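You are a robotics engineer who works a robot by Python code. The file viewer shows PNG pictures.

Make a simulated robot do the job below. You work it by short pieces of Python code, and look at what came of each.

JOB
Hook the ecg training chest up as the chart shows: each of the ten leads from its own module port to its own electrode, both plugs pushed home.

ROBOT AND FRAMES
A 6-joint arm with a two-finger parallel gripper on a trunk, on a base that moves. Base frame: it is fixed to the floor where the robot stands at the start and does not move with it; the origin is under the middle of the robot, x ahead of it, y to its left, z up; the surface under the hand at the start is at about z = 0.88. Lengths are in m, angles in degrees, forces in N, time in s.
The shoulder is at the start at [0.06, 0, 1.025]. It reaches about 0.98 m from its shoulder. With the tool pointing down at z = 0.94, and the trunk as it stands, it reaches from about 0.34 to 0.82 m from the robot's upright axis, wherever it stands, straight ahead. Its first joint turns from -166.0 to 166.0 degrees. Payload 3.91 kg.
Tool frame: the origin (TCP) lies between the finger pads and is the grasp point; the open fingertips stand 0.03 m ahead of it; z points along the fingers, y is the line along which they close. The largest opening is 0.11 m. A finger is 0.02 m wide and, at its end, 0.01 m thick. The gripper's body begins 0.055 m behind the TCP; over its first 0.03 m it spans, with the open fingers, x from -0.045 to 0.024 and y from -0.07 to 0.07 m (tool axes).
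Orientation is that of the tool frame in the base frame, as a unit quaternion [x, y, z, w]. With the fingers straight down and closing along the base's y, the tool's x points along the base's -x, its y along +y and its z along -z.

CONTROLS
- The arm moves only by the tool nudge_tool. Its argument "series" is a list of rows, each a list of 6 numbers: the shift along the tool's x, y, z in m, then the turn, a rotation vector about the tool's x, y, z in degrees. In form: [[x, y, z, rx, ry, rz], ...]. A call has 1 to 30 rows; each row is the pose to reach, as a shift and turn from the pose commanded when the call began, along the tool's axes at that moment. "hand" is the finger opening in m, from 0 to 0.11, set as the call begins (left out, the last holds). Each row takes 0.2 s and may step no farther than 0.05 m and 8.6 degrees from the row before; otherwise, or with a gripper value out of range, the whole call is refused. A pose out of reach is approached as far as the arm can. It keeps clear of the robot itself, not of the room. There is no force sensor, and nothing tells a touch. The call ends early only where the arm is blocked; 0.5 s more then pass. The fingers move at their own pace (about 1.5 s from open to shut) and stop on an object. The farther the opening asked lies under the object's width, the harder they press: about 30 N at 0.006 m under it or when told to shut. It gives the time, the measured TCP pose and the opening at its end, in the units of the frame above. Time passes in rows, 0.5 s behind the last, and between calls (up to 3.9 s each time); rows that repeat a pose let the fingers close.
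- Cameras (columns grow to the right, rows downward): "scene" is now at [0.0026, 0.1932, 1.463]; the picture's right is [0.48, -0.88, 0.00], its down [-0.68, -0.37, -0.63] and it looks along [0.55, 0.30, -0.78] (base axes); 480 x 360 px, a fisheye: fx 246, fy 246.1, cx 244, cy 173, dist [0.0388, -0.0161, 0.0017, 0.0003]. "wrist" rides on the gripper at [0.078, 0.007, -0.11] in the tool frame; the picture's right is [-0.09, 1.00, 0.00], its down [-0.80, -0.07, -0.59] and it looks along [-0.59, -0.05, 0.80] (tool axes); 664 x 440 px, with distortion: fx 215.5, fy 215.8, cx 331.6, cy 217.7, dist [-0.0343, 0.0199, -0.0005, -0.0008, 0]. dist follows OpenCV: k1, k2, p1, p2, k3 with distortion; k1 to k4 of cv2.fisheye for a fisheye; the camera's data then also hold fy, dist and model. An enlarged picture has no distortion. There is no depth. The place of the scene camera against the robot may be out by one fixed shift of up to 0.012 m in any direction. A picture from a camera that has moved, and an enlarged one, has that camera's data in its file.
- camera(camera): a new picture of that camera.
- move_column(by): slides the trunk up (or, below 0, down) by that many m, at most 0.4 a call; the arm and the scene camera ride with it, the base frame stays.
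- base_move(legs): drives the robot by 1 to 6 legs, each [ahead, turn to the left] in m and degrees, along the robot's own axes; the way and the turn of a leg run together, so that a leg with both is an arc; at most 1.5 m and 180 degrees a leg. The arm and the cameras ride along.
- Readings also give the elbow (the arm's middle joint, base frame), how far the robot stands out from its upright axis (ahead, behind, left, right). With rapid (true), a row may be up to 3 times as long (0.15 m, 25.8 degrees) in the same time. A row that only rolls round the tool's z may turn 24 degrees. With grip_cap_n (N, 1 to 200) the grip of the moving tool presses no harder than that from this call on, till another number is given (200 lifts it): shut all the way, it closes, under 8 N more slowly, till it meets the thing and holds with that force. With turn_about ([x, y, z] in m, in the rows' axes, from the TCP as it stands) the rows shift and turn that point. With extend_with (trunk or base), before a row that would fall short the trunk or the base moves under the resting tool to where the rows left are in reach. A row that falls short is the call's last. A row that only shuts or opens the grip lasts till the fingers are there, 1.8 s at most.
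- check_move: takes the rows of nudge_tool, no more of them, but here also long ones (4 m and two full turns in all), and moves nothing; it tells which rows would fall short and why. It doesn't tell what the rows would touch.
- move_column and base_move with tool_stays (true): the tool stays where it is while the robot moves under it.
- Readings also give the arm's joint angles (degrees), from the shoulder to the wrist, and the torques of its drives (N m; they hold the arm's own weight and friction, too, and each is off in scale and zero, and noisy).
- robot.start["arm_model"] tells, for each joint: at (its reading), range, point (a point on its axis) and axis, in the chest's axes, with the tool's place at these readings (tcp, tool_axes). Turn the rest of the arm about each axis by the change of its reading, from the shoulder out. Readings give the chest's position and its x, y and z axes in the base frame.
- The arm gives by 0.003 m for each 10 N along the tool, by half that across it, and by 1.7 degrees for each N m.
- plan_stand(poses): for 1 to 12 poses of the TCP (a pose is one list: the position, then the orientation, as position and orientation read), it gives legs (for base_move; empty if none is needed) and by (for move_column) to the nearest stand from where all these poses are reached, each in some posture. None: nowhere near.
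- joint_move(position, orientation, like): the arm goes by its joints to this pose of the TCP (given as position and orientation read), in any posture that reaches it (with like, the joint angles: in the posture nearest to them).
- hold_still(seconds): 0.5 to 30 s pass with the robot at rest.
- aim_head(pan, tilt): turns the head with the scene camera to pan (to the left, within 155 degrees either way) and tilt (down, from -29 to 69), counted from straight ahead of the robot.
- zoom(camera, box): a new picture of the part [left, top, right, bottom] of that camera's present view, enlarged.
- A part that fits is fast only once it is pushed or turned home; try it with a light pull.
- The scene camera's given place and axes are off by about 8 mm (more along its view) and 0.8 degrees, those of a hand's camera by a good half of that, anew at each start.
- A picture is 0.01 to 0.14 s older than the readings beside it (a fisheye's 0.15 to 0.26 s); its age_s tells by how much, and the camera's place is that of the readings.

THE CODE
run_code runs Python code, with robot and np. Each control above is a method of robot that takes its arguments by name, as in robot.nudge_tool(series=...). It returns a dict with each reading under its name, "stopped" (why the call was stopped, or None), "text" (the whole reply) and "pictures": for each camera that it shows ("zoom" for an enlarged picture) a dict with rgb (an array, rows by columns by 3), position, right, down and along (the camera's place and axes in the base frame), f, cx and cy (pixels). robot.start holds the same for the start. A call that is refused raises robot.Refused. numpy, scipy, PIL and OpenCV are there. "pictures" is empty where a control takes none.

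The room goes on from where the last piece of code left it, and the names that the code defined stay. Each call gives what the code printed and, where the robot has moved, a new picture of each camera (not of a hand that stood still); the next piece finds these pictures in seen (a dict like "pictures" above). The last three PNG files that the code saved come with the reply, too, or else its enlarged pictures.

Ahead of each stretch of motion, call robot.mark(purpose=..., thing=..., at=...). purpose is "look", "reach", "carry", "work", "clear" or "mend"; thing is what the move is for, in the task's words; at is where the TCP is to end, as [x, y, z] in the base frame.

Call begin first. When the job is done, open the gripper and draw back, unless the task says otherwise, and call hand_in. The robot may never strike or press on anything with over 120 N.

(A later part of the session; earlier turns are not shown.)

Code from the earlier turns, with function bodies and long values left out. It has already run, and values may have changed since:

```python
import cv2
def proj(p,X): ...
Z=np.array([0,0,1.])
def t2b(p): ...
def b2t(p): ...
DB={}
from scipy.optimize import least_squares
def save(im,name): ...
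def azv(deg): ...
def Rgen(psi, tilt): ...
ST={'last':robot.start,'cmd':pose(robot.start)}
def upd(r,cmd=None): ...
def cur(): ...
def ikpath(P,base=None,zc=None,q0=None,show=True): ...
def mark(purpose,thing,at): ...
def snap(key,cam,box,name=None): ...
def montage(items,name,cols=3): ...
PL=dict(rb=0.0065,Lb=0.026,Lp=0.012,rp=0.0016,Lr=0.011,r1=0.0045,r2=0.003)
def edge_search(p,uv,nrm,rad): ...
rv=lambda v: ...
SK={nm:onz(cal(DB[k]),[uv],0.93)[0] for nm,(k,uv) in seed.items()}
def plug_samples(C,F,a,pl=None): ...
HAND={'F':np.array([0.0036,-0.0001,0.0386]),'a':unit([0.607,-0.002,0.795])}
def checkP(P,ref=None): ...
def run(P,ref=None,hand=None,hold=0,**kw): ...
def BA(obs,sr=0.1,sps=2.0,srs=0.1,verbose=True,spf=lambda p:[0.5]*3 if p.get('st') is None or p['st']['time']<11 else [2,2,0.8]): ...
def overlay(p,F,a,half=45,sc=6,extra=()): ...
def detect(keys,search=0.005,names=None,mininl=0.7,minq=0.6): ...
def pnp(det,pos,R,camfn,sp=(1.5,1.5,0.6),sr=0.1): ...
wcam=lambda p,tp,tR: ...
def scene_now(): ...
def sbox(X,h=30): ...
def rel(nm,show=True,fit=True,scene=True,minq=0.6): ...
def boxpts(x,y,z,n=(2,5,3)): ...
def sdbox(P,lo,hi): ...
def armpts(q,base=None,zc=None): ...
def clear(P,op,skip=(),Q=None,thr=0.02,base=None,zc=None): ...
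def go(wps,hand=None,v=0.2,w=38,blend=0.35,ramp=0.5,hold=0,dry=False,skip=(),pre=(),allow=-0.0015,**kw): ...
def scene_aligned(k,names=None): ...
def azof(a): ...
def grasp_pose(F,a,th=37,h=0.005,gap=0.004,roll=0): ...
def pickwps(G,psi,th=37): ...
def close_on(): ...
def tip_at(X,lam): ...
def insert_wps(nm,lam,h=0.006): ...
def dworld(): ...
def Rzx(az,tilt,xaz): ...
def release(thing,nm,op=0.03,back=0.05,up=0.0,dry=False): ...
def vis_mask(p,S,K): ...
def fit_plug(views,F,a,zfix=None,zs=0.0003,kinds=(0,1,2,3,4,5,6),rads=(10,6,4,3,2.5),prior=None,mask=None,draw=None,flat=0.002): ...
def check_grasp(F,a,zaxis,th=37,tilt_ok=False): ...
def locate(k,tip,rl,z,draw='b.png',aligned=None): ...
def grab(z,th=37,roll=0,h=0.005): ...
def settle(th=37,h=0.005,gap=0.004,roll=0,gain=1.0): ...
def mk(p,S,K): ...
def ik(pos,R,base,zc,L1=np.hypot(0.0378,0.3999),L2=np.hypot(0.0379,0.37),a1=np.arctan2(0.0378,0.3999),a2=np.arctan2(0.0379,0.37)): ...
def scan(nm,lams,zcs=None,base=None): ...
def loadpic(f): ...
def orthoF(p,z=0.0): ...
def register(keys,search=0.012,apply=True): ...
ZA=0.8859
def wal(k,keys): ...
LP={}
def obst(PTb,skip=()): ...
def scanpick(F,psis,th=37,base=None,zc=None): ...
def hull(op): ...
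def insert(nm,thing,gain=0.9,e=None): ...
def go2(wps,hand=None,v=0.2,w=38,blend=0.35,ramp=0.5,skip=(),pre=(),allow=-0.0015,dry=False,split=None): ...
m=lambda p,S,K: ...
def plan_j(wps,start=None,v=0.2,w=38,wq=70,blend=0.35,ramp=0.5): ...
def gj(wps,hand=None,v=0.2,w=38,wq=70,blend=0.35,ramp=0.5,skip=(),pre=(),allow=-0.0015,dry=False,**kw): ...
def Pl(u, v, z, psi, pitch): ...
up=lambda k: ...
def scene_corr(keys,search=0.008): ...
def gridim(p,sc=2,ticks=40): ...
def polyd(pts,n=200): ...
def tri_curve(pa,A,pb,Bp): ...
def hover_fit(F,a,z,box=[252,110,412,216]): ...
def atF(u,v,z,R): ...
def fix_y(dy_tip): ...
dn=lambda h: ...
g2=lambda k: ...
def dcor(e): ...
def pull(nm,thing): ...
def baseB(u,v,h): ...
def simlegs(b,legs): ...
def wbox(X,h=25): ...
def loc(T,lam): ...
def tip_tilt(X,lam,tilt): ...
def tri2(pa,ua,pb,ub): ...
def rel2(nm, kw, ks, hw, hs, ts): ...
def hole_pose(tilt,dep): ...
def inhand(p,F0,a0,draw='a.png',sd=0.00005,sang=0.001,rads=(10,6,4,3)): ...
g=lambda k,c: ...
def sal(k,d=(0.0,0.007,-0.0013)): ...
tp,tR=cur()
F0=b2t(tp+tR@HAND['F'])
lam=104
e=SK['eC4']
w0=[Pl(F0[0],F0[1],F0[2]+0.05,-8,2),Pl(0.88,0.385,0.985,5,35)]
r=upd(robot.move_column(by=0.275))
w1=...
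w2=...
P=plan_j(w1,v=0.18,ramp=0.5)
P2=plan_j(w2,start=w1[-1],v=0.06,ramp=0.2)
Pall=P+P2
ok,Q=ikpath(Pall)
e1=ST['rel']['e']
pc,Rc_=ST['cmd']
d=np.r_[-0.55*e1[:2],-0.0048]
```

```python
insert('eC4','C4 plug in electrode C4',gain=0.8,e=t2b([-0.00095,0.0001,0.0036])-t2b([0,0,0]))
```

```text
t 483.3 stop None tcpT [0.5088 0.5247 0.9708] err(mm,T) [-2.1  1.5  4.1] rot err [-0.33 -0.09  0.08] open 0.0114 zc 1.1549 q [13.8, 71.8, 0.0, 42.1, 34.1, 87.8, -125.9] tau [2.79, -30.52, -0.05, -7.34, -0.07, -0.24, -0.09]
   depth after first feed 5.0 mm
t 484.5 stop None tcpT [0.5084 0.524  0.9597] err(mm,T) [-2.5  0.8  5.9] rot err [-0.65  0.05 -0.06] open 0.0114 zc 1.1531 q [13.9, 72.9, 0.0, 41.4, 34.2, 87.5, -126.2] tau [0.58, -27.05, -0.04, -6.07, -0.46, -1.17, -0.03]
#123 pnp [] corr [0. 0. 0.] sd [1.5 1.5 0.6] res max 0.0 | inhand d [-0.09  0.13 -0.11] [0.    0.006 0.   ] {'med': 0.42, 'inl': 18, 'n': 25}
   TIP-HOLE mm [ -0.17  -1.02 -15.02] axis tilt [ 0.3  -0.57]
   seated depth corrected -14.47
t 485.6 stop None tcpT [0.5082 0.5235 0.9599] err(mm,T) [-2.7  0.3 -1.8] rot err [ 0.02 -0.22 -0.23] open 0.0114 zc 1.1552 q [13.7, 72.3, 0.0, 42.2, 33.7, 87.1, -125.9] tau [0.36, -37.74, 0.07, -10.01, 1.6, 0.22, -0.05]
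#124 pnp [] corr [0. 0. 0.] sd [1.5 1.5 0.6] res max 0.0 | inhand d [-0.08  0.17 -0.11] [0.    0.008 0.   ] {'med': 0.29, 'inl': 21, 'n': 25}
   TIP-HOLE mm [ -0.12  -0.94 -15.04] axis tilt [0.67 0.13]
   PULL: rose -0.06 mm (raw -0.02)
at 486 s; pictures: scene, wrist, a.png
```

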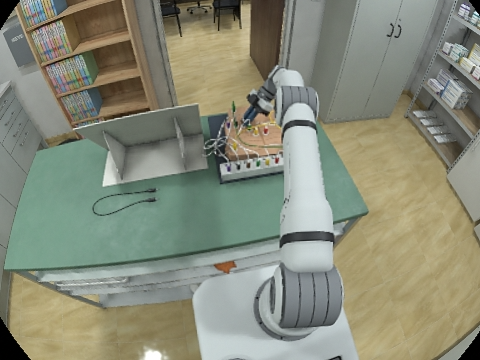

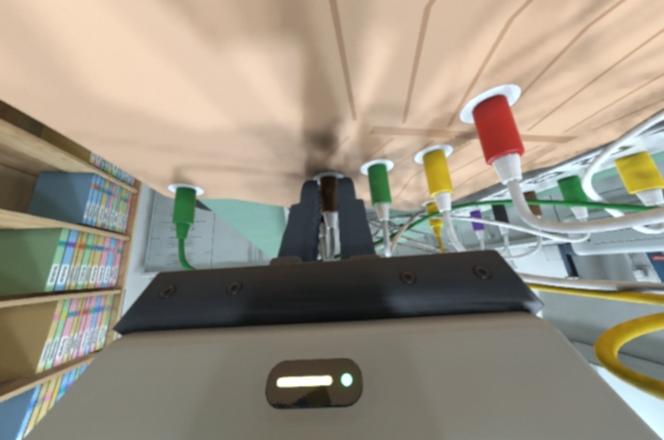

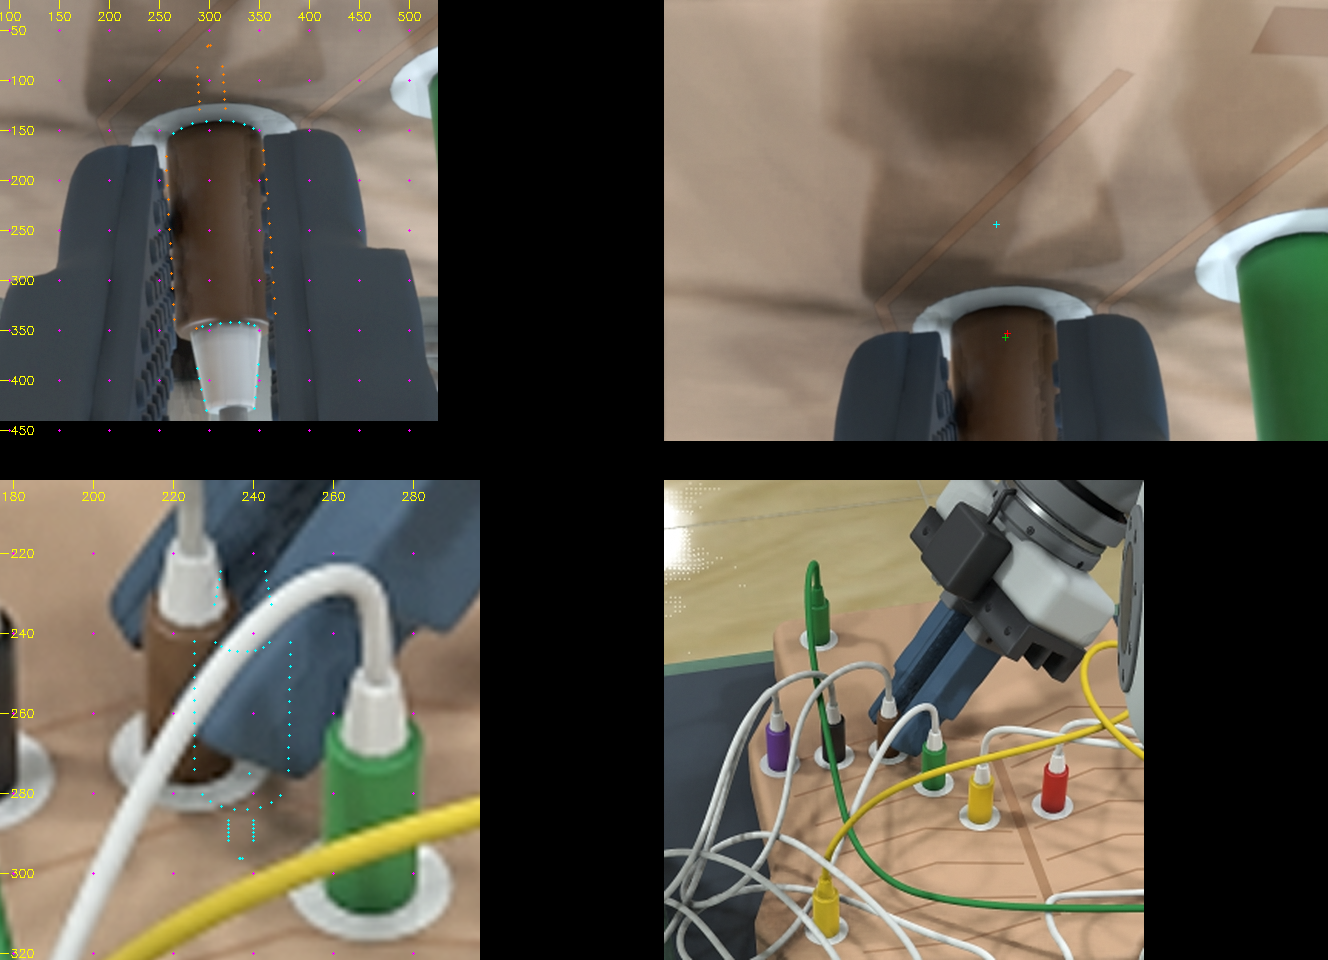

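```python
snap('s124_N','scene',sbox(t2b([0.75,0.12,ZA]),20)); s=sal('s124_N',(0.0007,0.007,-0.0011))
for k in ['Nf','Nn']:
    F,a,info=fit_plug([s],*LP[k],zfix=ZA,zs=0.0001,draw='b.png'); print(k,b2t(F),'az %.1f'%azof(a),info,(b2t(F-LP[k][0])*1000).round(1)); LP[k]=(F,a)
ST['neutral']=(ST['neutral'][0]+azv(180)*0.0014,ST['neutral'][1])
release('C4 plug in electrode C4','eC4',op=0.0168,back=0.055)
F,a=LP['Nf']; G=grasp_pose(F,a,37)
w=[(t2b([0.525,0.555,1.09]),Rgen(95,-33)),(t2b([0.64,0.52,1.18]),Rgen(88,-5)),(t2b([0.80,0.36,1.14]),Rgen(86,35)),(G[0]+t2b([0.01,0.02,0.10])-t2b([0,0,0]),G[1]),(G[0]+Z*0.04,G[1]),(G[0]+Z*0.0002,G[1])]
P=plan_j(w); clear(P,0.028,(),ikpath(P)[1],thr=0.06); print(checkP(P))
scan('pN',[0,8,14]); scan('eN',[30,45,55])
```

```text
Nf [0.7717 0.1428 0.8859] az 86.6 {'med': 0.26, 'inl': 53, 'n': 55} [ 0.  -0.6  0. ]
Nn [0.7318 0.1455 0.8859] az 87.3 {'med': 0.28, 'inl': 58, 'n': 60} [-0.1  1.2  0. ]
rows 7 ok True Dmax 0.762 end [  16.   74.   31.   33.   95. -123.] min [  14.   72.   31.   33.   87. -126.] max [  16.   74.   42.   34.   95. -123.] step 4.3
   near: finger-eC3 1.6@0; finger-chest 2.4@0; finger-eC5 15.6@0; body-eC1 18.0@0
t 487.3 stop None tcpT [0.5    0.5587 1.0051] err(mm,T) [-0.9  2.   2.6] rot err [-0.35  0.42 -0.21] open 0.0164 zc 1.1554 q [16.1, 74.6, 0.0, 30.6, 33.3, 95.8, -123.2] tau [0.69, -32.77, 0.09, -7.85, 0.73, 0.43, -0.02]
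rows 24 ok True Dmax 0.758 end [-50.  70.  64. -29.  93. -26.] min [ -50.   17.   34.  -30.   62. -123.] max [ 16.  73. 111.  33.  95. -26.] step 10.2
   near: finger-table 1.4@23; block-table 19.6@23; finger-eC3 25.5@0; finger-eC4 33.3@0; body-table 38.4@23; finger-eC2 39.3@0; body-stand 44.1@23; finger-eC1 46.7@0; finger-chest 51.5@0; wrist-table 54.1@23; finger-eC5 55.2@0
(True, 'every row is in reach')
zc 1.16 lam 0 D 0.359 [[24.0, 32.0, 136.0, 147.0, 29.0, -169.0]]   near: finger-module 3.9@0; finger-pC1 7.1@0; finger-pF 7.6@0
zc 1.16 lam 8 D 0.369 [[27.0, 33.0, 134.0, 132.0, 29.0, -164.0]]   near: finger-module 3.9@0; finger-pF 5.0@0; finger-pC1 8.7@0
zc 1.16 lam 14 D 0.379 [[29.0, 33.0, 133.0, 121.0, 30.0, -160.0]]   near: finger-pF 3.7@0; finger-module 3.9@0; finger-pC1 8.3@0
zc 1.16 lam 30 D 0.705 [[20.0, 64.0, 60.0, 49.0, 40.0, -84.0]]   near: finger-chest 3.8@0
zc 1.16 lam 45 D 0.738 [[21.0, 70.0, 46.0, 45.0, 55.0, -90.0]]   near: finger-chest 3.8@0
zc 1.16 lam 55 D 0.762 [[22.0, 78.0, 31.0, 42.0, 68.0, -92.0]]   near: finger-chest 3.8@0
at 487 s; pictures: scene, wrist, b.png
```

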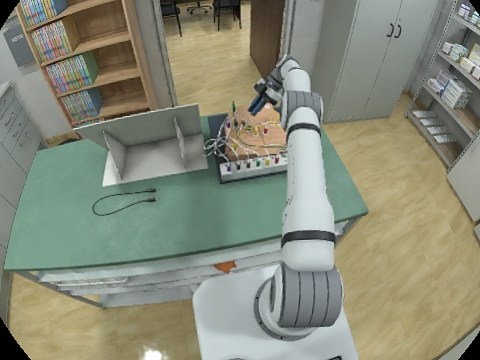

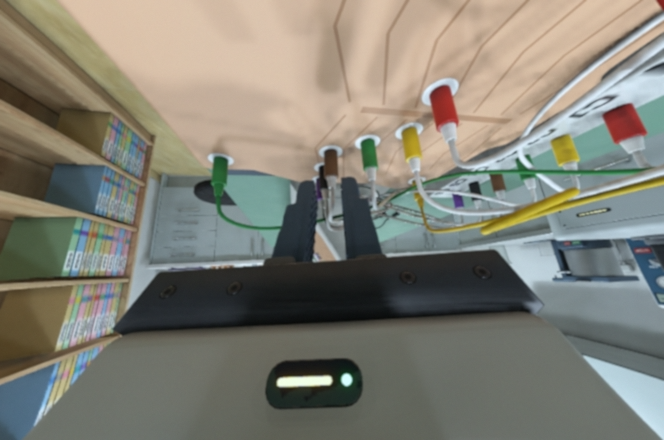

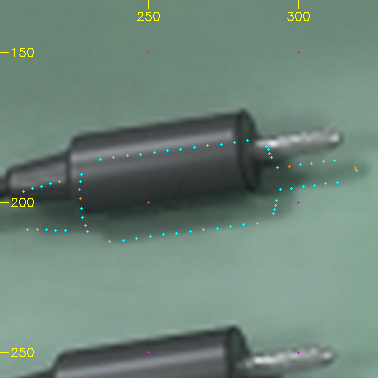

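```python
import inspect
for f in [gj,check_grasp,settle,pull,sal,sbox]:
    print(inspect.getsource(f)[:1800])
p=camera('scene') if 'camera' in globals() else robot.camera(camera='scene')
print(type(p))
```

```text
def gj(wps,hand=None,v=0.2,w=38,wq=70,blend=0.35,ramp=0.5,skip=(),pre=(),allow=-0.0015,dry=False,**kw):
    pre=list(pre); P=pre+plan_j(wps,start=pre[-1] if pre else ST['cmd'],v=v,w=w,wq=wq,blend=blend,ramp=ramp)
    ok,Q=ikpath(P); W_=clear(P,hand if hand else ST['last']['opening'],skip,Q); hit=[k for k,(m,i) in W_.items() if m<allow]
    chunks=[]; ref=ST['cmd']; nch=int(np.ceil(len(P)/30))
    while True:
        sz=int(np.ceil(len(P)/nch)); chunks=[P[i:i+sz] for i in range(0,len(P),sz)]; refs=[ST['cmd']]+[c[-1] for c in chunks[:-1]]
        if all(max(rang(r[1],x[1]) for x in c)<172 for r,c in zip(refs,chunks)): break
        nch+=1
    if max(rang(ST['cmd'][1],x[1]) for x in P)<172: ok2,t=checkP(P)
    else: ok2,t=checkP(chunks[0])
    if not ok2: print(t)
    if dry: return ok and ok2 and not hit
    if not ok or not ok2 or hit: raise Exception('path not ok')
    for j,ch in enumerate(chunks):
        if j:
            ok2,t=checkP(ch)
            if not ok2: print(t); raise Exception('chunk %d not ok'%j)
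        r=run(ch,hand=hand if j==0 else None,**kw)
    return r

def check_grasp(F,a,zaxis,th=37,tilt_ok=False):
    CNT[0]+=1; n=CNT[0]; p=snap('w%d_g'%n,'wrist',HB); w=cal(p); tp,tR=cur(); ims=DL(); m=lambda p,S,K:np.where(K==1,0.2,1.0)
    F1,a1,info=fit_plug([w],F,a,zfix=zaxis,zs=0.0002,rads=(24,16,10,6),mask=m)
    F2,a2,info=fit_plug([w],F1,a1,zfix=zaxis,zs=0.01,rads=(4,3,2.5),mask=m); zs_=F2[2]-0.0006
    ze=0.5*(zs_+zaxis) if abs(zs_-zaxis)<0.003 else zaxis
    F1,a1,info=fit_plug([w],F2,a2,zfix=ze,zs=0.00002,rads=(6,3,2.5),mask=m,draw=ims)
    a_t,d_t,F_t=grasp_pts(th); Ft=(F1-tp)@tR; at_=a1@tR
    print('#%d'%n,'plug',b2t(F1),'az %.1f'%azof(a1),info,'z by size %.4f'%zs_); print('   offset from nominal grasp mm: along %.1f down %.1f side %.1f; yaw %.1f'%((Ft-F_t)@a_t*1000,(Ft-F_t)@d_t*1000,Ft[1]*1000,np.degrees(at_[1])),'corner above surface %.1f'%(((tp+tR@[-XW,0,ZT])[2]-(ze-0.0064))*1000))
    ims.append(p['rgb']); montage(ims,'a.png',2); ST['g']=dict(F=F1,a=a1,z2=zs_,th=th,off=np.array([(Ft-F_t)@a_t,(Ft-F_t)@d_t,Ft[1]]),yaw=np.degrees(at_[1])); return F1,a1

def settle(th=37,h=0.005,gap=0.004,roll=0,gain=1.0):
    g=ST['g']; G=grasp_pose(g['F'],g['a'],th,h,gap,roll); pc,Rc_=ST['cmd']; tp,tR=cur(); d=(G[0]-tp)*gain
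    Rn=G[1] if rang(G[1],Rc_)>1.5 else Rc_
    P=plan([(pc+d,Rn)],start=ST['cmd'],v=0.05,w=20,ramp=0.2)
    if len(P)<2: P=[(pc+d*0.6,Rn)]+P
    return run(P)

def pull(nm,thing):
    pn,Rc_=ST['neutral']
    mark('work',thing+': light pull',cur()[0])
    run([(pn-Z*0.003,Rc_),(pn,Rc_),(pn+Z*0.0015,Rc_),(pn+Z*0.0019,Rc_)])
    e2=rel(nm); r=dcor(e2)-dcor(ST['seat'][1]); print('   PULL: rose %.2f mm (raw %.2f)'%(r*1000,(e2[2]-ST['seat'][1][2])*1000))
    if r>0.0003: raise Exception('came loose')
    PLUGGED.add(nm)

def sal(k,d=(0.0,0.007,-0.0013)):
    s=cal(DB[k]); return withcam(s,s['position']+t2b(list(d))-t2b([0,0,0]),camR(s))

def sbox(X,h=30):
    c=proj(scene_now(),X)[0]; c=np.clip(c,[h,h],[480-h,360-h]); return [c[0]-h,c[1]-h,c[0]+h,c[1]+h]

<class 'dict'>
at 487 s; pictures: none, as the robot has not moved
```

```python
r=robot.camera(camera='scene'); im=r['pictures']['scene']['rgb']
save(cv2.resize(im,None,fx=3,fy=3,interpolation=cv2.INTER_CUBIC),'a.png')
k='s200_N'; snap(k,'scene',sbox((LP['Nf'][0]+LP['Nn'][0])/2 if isinstance(LP['Nf'],tuple) else LP['Nf'],28),'b.png')
print(LP['Nf'],LP['Nn'])
```

```text
(array([0.6682, 0.4116, 0.8859]), array([-0.3052,  0.9523, -0.    ])) (array([0.63  , 0.3997, 0.8859]), array([-0.3161,  0.9487, -0.    ]))
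at 487 s; pictures: a.png, b.png
```

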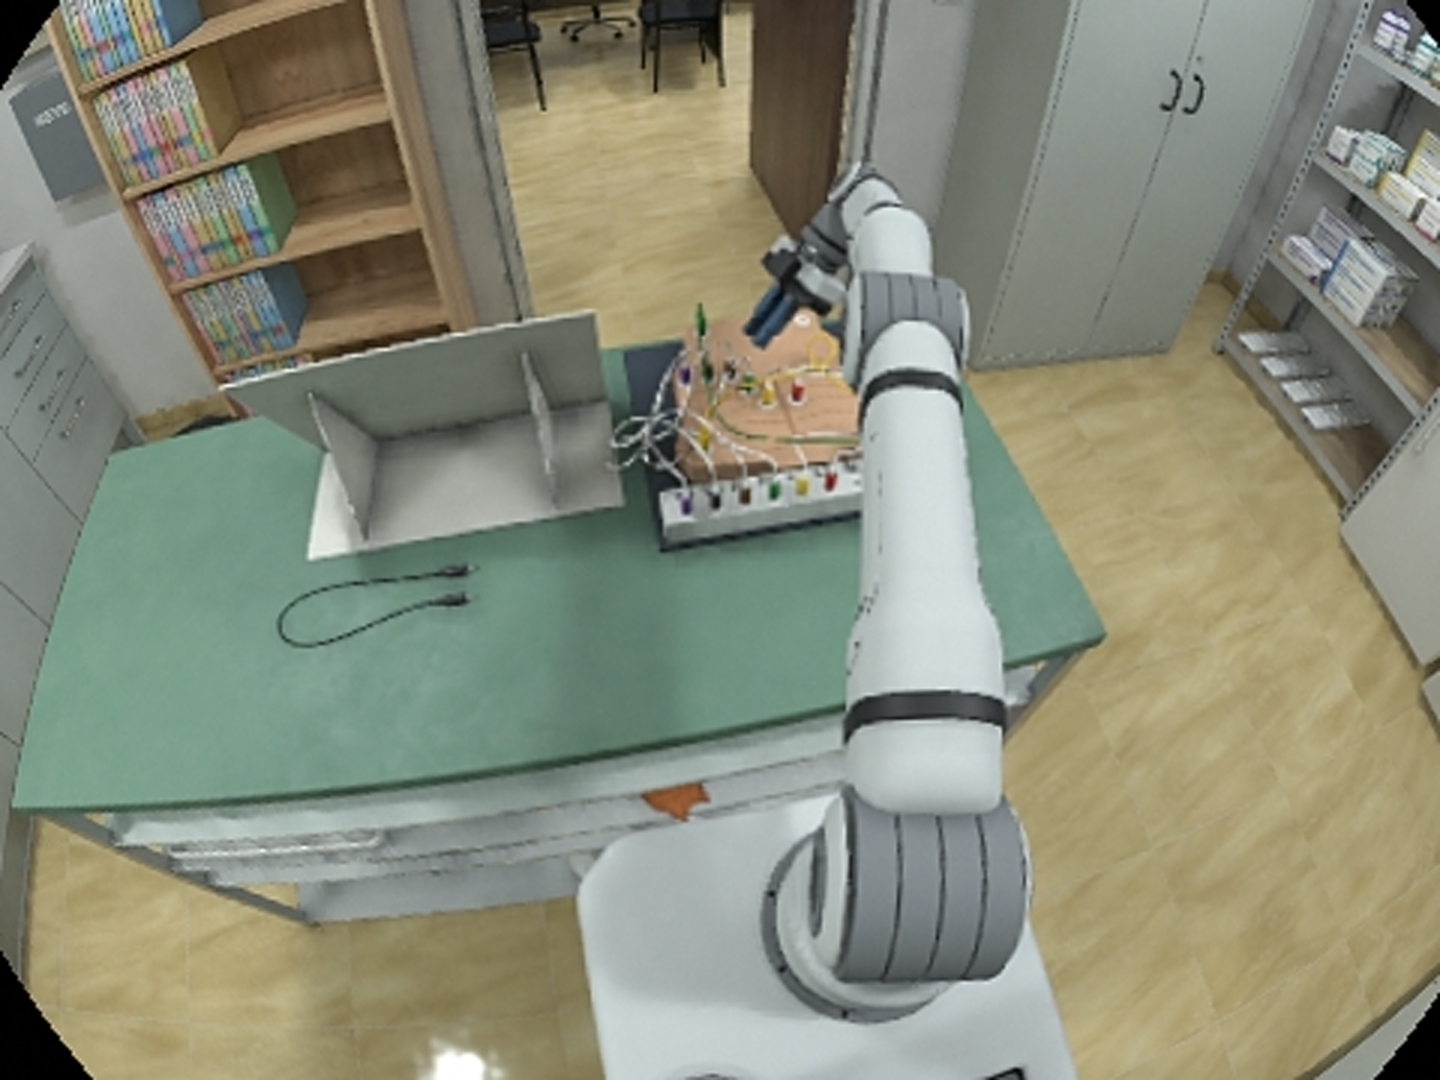

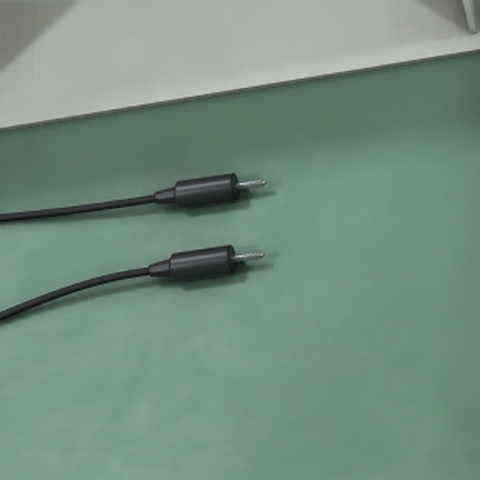

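```python
s=sal(k)
Ff,af=locate(k,(265,254),(150,270),ZA,draw='a.png',aligned=s)
Fn,an=locate(k,(266,182),(156,198),ZA,draw='b.png',aligned=s)
print(b2t(LP['Nf'][0]),b2t(LP['Nn'][0]))
```

```text
plug at [0.7668 0.143  0.8859] az 85.1 {'med': 0.5, 'inl': 55, 'n': 63}
plug at [0.7255 0.1437 0.8859] az 88.2 {'med': 0.26, 'inl': 57, 'n': 63}
[0.7717 0.1428 0.8859] [0.7318 0.1455 0.8859]
at 487 s; pictures: a.png, b.png
```

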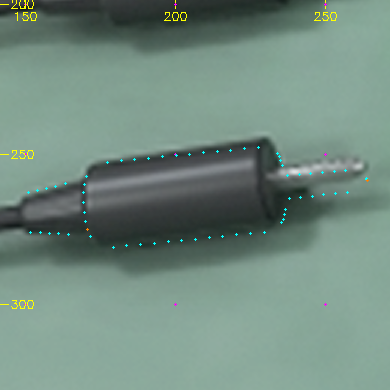

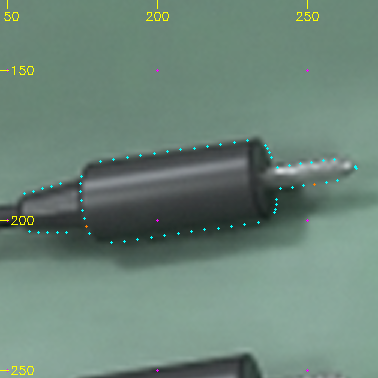

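```python
F=t2b([0.7675,0.143,ZA]); a=azv(87.0); G=grasp_pose(F,a,37)
w=w[:3]+[(G[0]+t2b([0.01,0.02,0.10])-t2b([0,0,0]),G[1]),(G[0]+Z*0.04,G[1])]
print([b2t(x[0]) for x in w])
mark('reach','lead N plug',G[0])
gj(w,hand=0.028)
F,a=hover_fit(F,a,ZA+0.0005,box=[252,130,412,236])
```

```text
[array([0.525, 0.555, 1.09 ]), array([0.64, 0.52, 1.18]), array([0.8 , 0.36, 1.14]), array([0.7758, 0.1304, 1.0058]), array([0.7658, 0.1104, 0.9458])]
rows 23 ok True Dmax 0.758 end [-50.  66.  65. -29.  95. -27.] min [ -50.   17.   34.  -31.   62. -123.] max [ 16.  73. 111.  33.  95. -27.] step 10.2
   near: nothing
t 492.2 stop None tcpT [0.7629 0.1114 0.9464] err(mm,T) [-2.9  1.   0.6] rot err [-0.32  0.13 -0.4 ] open 0.0275 zc 1.1554 q [-49.6, 65.9, 0.0, 64.8, -29.0, 94.9, -27.3] tau [0.87, -31.07, -0.02, -6.12, -0.41, 0.73, -0.06]
hover fit [0.7703 0.1409 0.8864] az 87.7 {'med': 0.36, 'inl': 30, 'n': 44} moved mm [ 2.8 -2.1  0.5]
at 492 s; pictures: scene, wrist, a.png
```

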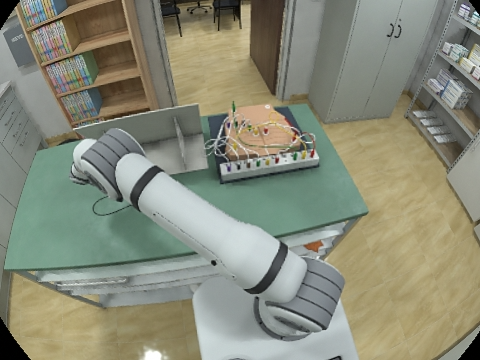

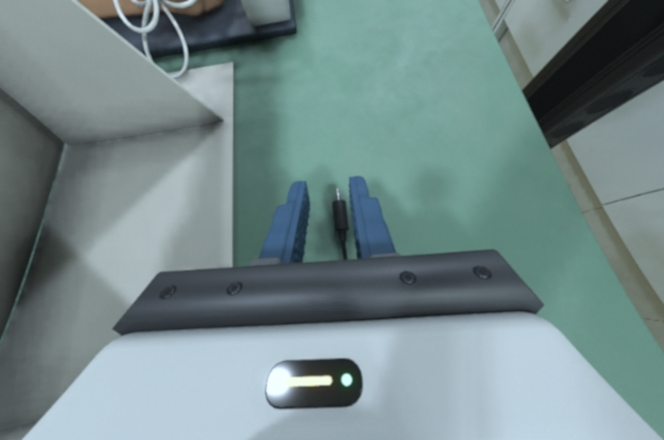

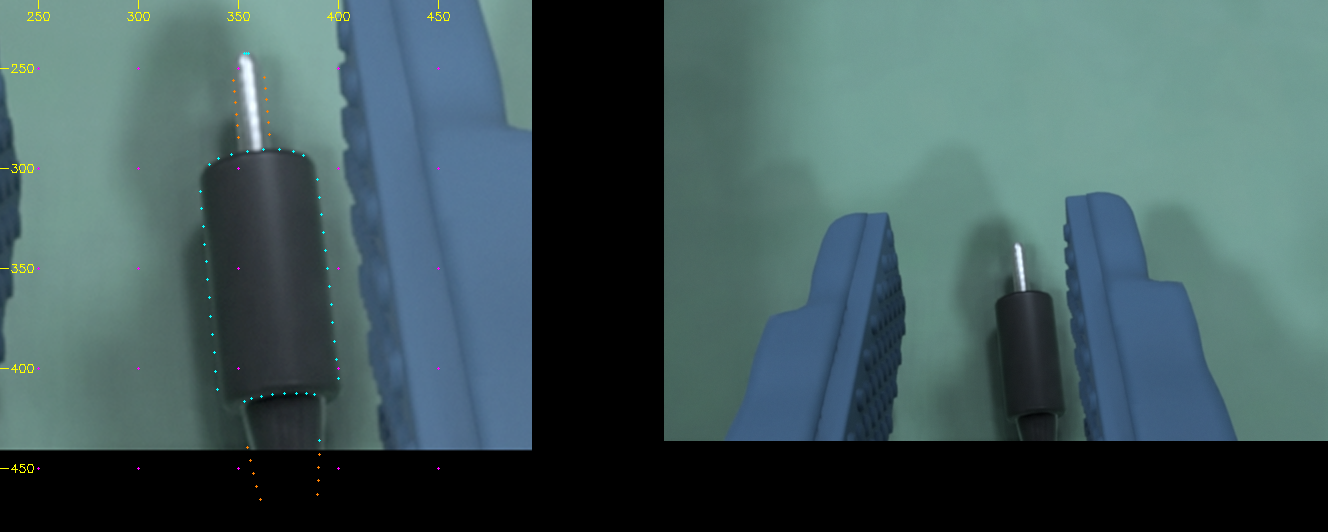

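```python
G=grasp_pose(F,a,37); comp=t2b([0.0015,-0.0005,0])-t2b([0,0,0])
mark('reach','lead N plug',G[0])
gj([(G[0]+comp+Z*0.015,G[1]),(G[0]+comp+Z*0.0003,G[1])],v=0.08,ramp=0.3)
F,a=check_grasp(F,a,ZA,37)
```

```text
rows 4 ok True Dmax 0.694 end [-51.  70.  64. -29.  92. -26.] min [-51.  66.  64. -29.  92. -27.] max [-50.  70.  65. -29.  94. -26.] step 1.5
   near: finger-table 2.0@3
t 493.4 stop None tcpT [0.7671 0.1088 0.9079] err(mm,T) [-3.5  1.1  1.4] rot err [-0.19  0.21 -0.23] open 0.0275 zc 1.1554 q [-50.2, 69.8, 0.0, 63.2, -29.1, 92.9, -26.3] tau [0.57, -29.99, 0.08, -6.11, -0.32, 0.92, -0.1]
#126 plug [0.7712 0.1415 0.8859] az 88.7 {'med': 0.94, 'inl': 29, 'n': 51} z by size 0.8824
   offset from nominal grasp mm: along 0.3 down 2.0 side 2.7; yaw -1.2 corner above surface 3.5
at 493 s; pictures: scene, wrist, a.png
```

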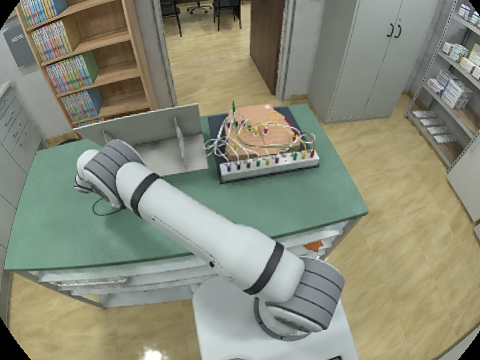

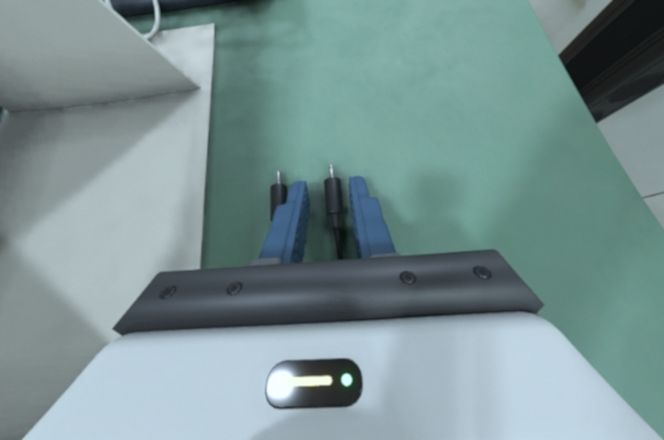

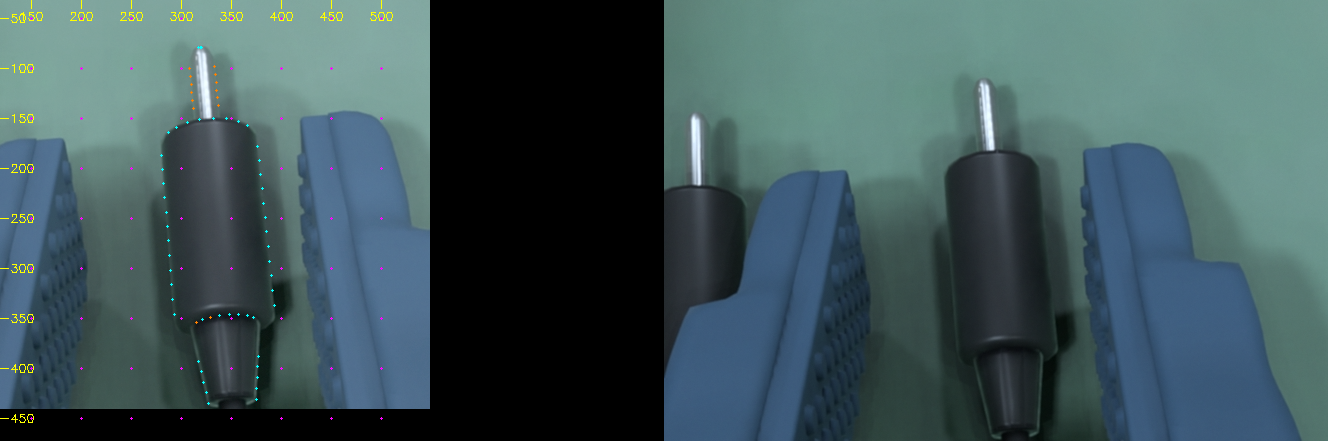

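```python
grab(ZA,37)
print(HAND['F'],HAND['a'])
```

```text
t 494.1 stop None tcpT [0.7707 0.1096 0.9062] err(mm,T) [-3.1  1.8  1.8] rot err [-0.13  0.12 -0.27] open 0.0275 zc 1.1554 q [-50.4, 69.7, 0.0, 63.9, -29.0, 92.5, -26.0] tau [0.26, -31.08, -0.03, -5.89, -0.32, 0.74, 0.0]
#127 plug [0.7714 0.1426 0.8859] az 89.1 {'med': 0.91, 'inl': 30, 'n': 51} z by size 0.8806
   offset from nominal grasp mm: along 0.5 down 0.4 side -0.8; yaw -1.6 corner above surface 1.8
t 494.9 stop None tcpT [0.7707 0.1095 0.906 ] err(mm,T) [-3.2  1.7  1.6] rot err [-0.13  0.12 -0.27] open 0.0119 zc 1.1554 q [-50.4, 69.7, 0.0, 63.8, -29.0, 92.5, -26.0] tau [0.6, -30.35, -0.05, -6.15, -0.33, 0.81, -0.04]
in hand [ 0.004  -0.      0.0387] [0.6035 0.0033 0.7974] {'med': 0.56, 'inl': 14, 'n': 21} along 0.7 down 0.3 finger low corner above face 4.7
[ 0.004  -0.      0.0387] [0.6035 0.0033 0.7974]
at 495 s; pictures: scene, wrist, a.png, c.png
```

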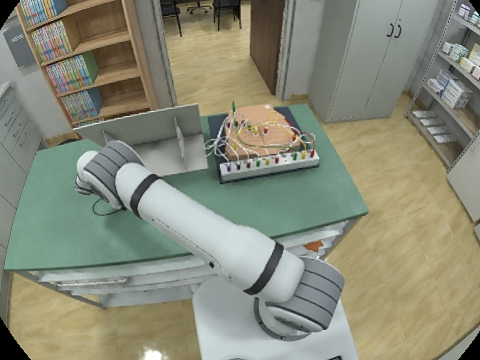

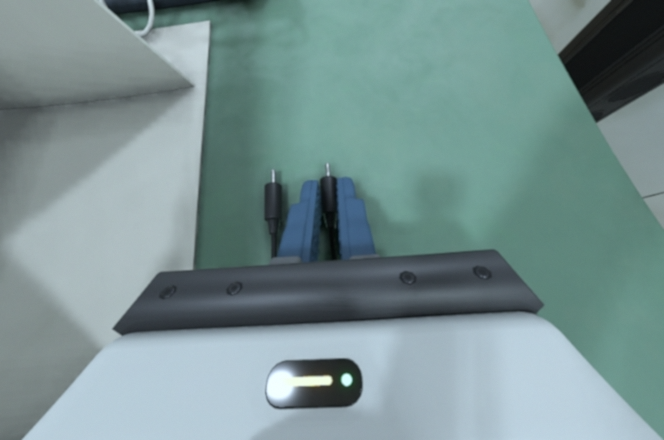

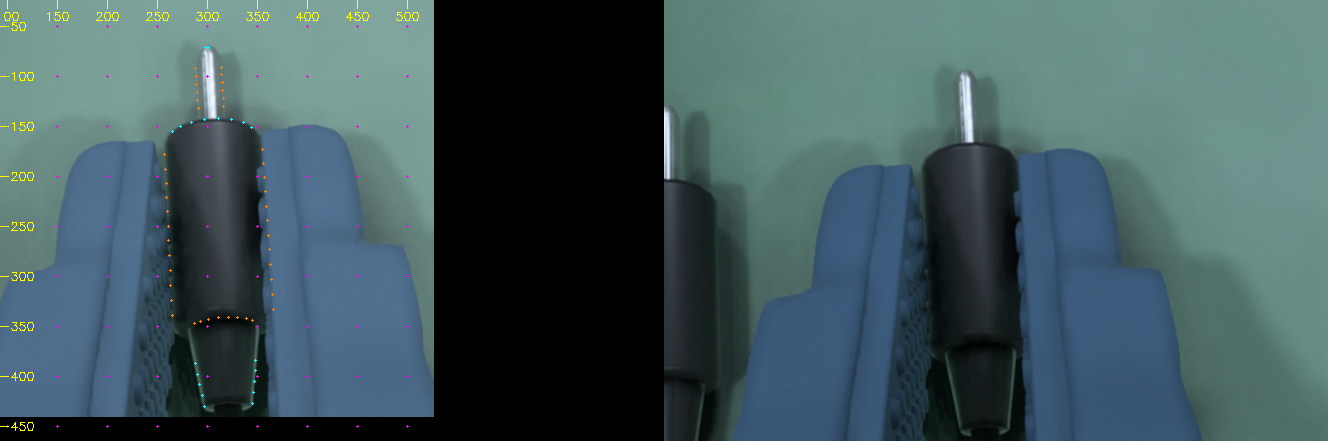

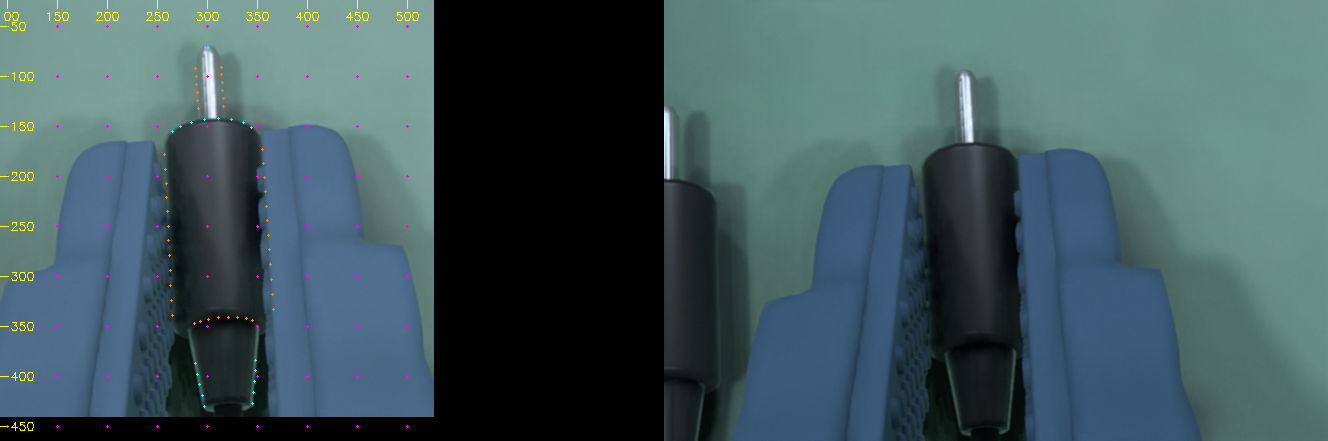

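```python
snap('s201_a','scene',[200,95,330,195],'a.png')
snap('s201_b','scene',sbox(SK['pN']+[0,0,0.02],28),'b.png')
snap('s201_c','scene',sbox(SK['eN']+[0,0,0.0],28),'c.png')
lam=9
w=[Pl(0.80,0.20,1.05,86,20),Pl(0.90,0.33,1.26,75,55),Pl(0.86,0.50,1.27,60,75),Pl(0.78,0.59,1.15,40,90),Pl(0.745,0.615,1.02,15,90)]+insert_wps('pN',lam)
print(gj(w,dry=True,skip=['pN']))
scan('pN',[0,5,9,15,25])
print([ (b2t(x[0]).round(3)) for x in w])
```

```text
rows 29 ok True Dmax 0.686 end [  26.   29.  134.  124.   25. -156.] min [ -51.  -15.   66.  -29.   23. -156.] max [ 33.  68. 134. 124.  91. -26.] step 13.9
   near: finger-table 7.1@0; finger-pC1 9.7@28; finger-pF 9.8@28
True
zc 1.16 lam 0 D 0.362 [[23.0, 31.0, 136.0, 146.0, 26.0, -168.0]]   near: finger-module 4.2@0; finger-pC1 7.0@0; finger-pF 7.6@0
zc 1.16 lam 5 D 0.368 [[25.0, 32.0, 135.0, 136.0, 26.0, -165.0]]   near: finger-module 4.2@0; finger-pF 5.9@0; finger-pC1 8.9@0
zc 1.16 lam 9 D 0.374 [[26.0, 32.0, 134.0, 129.0, 27.0, -162.0]]   near: finger-module 4.2@0; finger-pF 4.8@0; finger-pC1 8.6@0
zc 1.16 lam 15 D 0.383 [[28.0, 33.0, 132.0, 117.0, 28.0, -157.0]]   near: finger-pF 3.6@0; finger-module 4.2@0; finger-pC1 8.4@0
zc 1.16 lam 25 D 0.402 [[30.0, 34.0, 129.0, 100.0, 30.0, -151.0]]   near: finger-pF 1.5@0; finger-module 4.3@0; finger-pC1 9.1@0; finger-pL 31.5@0
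[array([0.798, 0.176, 1.08 ]), array([0.899, 0.327, 1.299]), array([0.866, 0.509, 1.307]), array([0.796, 0.603, 1.183]), array([0.765, 0.62 , 1.053]), array([0.745, 0.617, 1.011]), array([0.745, 0.617, 0.982])]
at 495 s; pictures: scene, wrist, a.png, b.png, c.png
```

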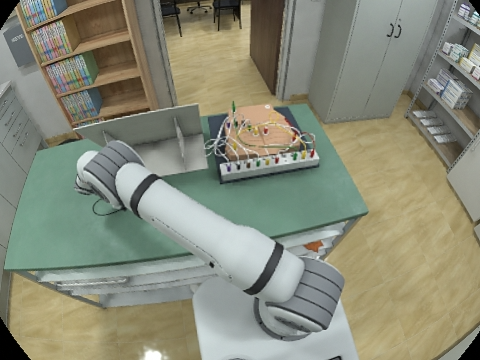

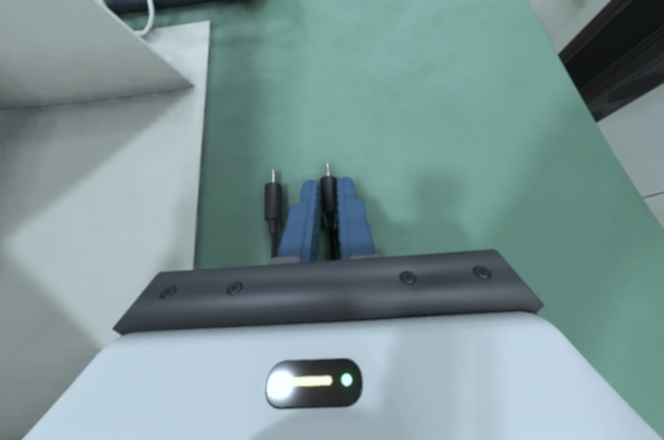

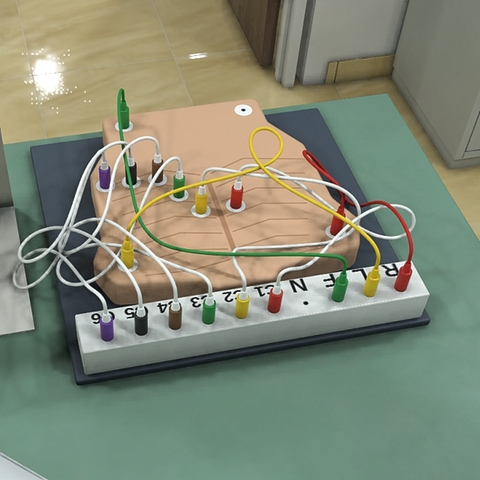

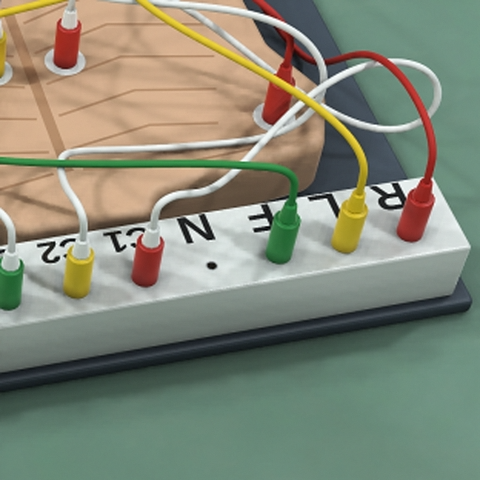

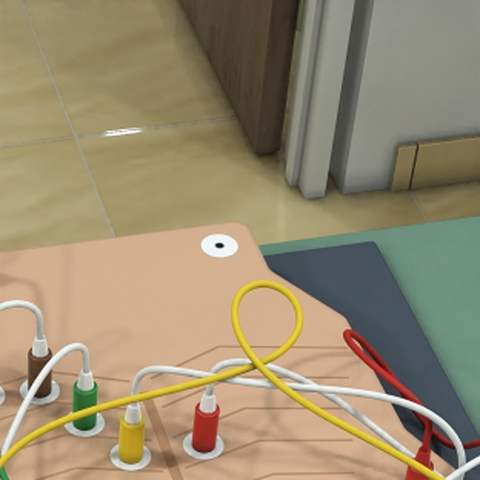

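```python
lam=8
w=[Pl(0.80,0.20,1.05,86,20),Pl(0.90,0.33,1.26,75,55),Pl(0.86,0.50,1.27,60,75),Pl(0.785,0.59,1.15,40,90),Pl(0.752,0.615,1.02,15,90),tip_at(SK['pN']+Z*0.028+t2b([0.004,0,0])-t2b([0,0,0]),lam),tip_at(SK['pN']+Z*0.006,lam)]
mark('carry','lead N plug to module port N',w[-1][0])
gj(w,skip=['pN'],v=0.18)
e=rel('pN',minq=0.4)
```

```text
rows 32 ok True Dmax 0.687 end [  26.   29.  134.  126.   25. -157.] min [ -51.  -15.   66.  -29.   23. -157.] max [ 34.  68. 135. 126.  91. -26.] step 13.8
   near: finger-table 6.3@0; finger-pC1 9.8@31; finger-pF 9.9@31
t 498.6 stop None tcpT [0.8883 0.39   1.3008] err(mm,T) [-0.1  3.6 -0.8] rot err [-0.2   0.42 -0.16] open 0.0118 zc 1.1554 q [-10.0, -14.9, 0.0, 118.0, 7.7, 71.6, -62.5] tau [0.23, -5.87, 0.0, -8.2, 0.16, -0.18, -0.02]
t 502.4 stop None tcpT [0.7436 0.6154 0.9826] err(mm,T) [-1.8 -1.3  0.8] rot err [-0.14  0.2   0.04] open 0.0118 zc 1.1542 q [25.8, 28.6, 0.0, 133.9, 125.7, 24.5, -156.5] tau [0.36, -18.5, 0.08, -3.76, 0.15, 0.45, -0.03]
#129 pnp ['pN'] corr [-1.02  1.6   0.2 ] sd [0.74 0.38 0.53] res max 0.1 | inhand d [-0.11 -0.03 -0.15] [ 0.    -0.001 -0.   ] {'med': 0.5, 'inl': 32, 'n': 39}
   TIP-HOLE mm [-2.95  0.22  7.27] axis tilt [-0.21 -0.09]
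at 503 s; pictures: scene, wrist, a.png
```

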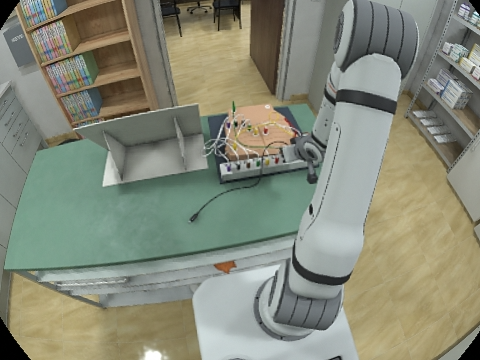

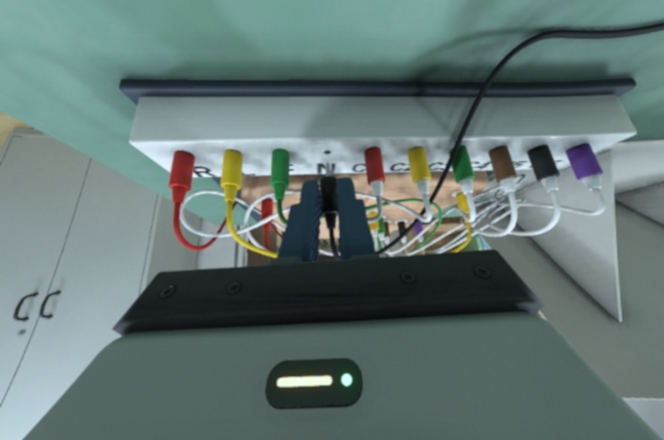

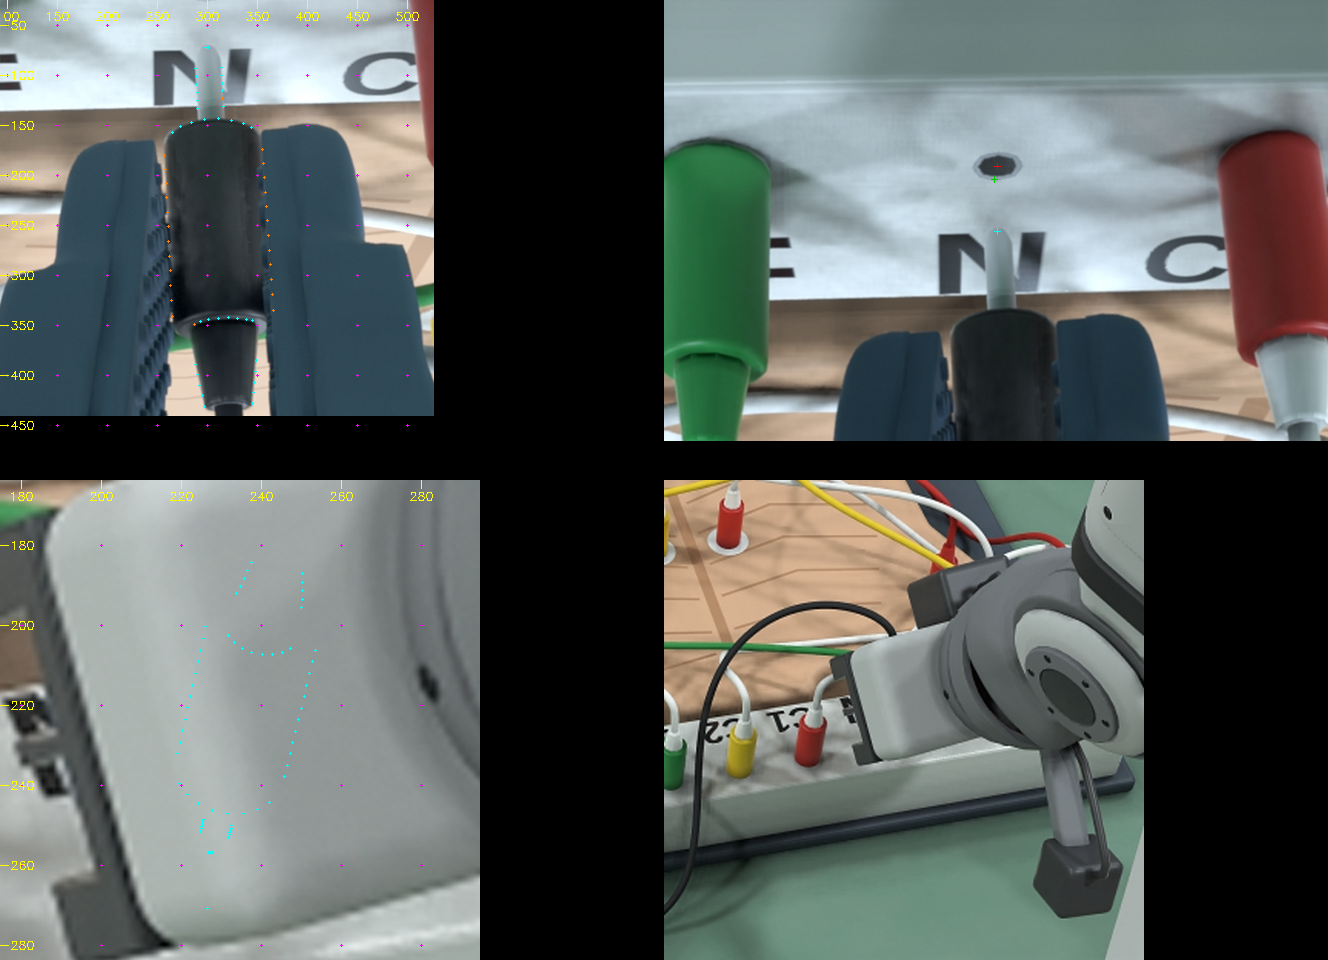

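```python
def resect(nm,nbrs,n,draw=True):
    tp0,tR0=cur(); ks=[]
    for b in nbrs:
        k='w%d_nb_%s'%(n,b); snap(k,'wrist',wbox(SK[b]+Z*0.012,26)); ks.append((k,b))
    det=[d for d in detect(['w%d_h'%n],minq=0.4) if d[1]==nm]
    x=np.zeros(6); ims=[]
    for rad in (22,12,7,4,3):
        E=[]
        for k,b in ks:
            wv=wcam(DB[k],tp0+x[:3]/1000,rv(x[3:])@tR0); S,T,K=plug_samples(np.array(wv['position']),SK[b],-Z); uv=proj(wv,S); t=proj(wv,S+T*1e-4)-uv; t/=np.linalg.norm(t,axis=1,keepdims=True); nn=np.c_[-t[:,1],t[:,0]]
            e_,g=edge_search(wv,uv,nn,rad); ww=(K==0)*np.clip(g/12,0,1)*(g>3); E.append((k,S,e_,nn,ww))
        fs=max(1,rad/4)
        def f(x):
            res=[]
            for k,S,e_,nn,ww in E:
                wv=wcam(DB[k],tp0+x[:3]/1000,rv(x[3:])@tR0); r=((proj(wv,S)-e_)*nn).sum(1); res.append(0.4*ww*np.sign(r)*fs*np.sqrt(np.log1p((r/fs)**2)))
            for k,_,uv,q in det: res.append((proj(wcam(DB[k],tp0+x[:3]/1000,rv(x[3:])@tR0),SK[nm])[0]-uv)/0.6)
            return np.concatenate(res+[x[:3]/np.array([2.5,2.5,1.5]),x[3:]/0.15])
        s=least_squares(f,x); x=s.x
    sd=np.sqrt(np.diag(np.linalg.pinv(s.jac.T@s.jac))); tp=tp0+x[:3]/1000; tR=rv(x[3:])@tR0
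    for k,S,e_,nn,ww in E:
        im=DB[k]['rgb'].copy(); uv=proj(wcam(DB[k],tp,tR),S); r=((uv-e_)*nn).sum(1); print(k,'n',int((ww>0.25).sum()),'med res %.2f'%np.median(np.abs(r[ww>0.25])))
        for q_,w_ in zip(uv,ww): cv2.circle(im,(int(round(q_[0])),int(round(q_[1]))),2,(0,255,255) if w_>0.25 else (255,128,0),-1)
        ims.append(im)
    montage(ims,'b.png',2)
    tip=tp+tR@(ST['rel']['F']+ST['rel']['a']*PL['Lp']); e=tip-SK[nm]
    print('corr',b2t(x[:3]).round(2),x[3:].round(2),'sd',sd[:3].round(2),'TIP-HOLE',(b2t(e)*1000).round(2)); return e
e2=resect('pN',['pL','pF','pC1','pC2'],ST['rel']['n'])
```

```text
w129_nb_pL n 24 med res 0.50
w129_nb_pF n 23 med res 3.03
w129_nb_pC1 n 24 med res 0.51
w129_nb_pC2 n 24 med res 0.52
corr [-0.94  1.56  0.26] [-0.   -0.   -0.24] sd [0.13 0.13 0.12] TIP-HOLE [-2.88  0.27  7.32]
at 503 s; pictures: b.png
```

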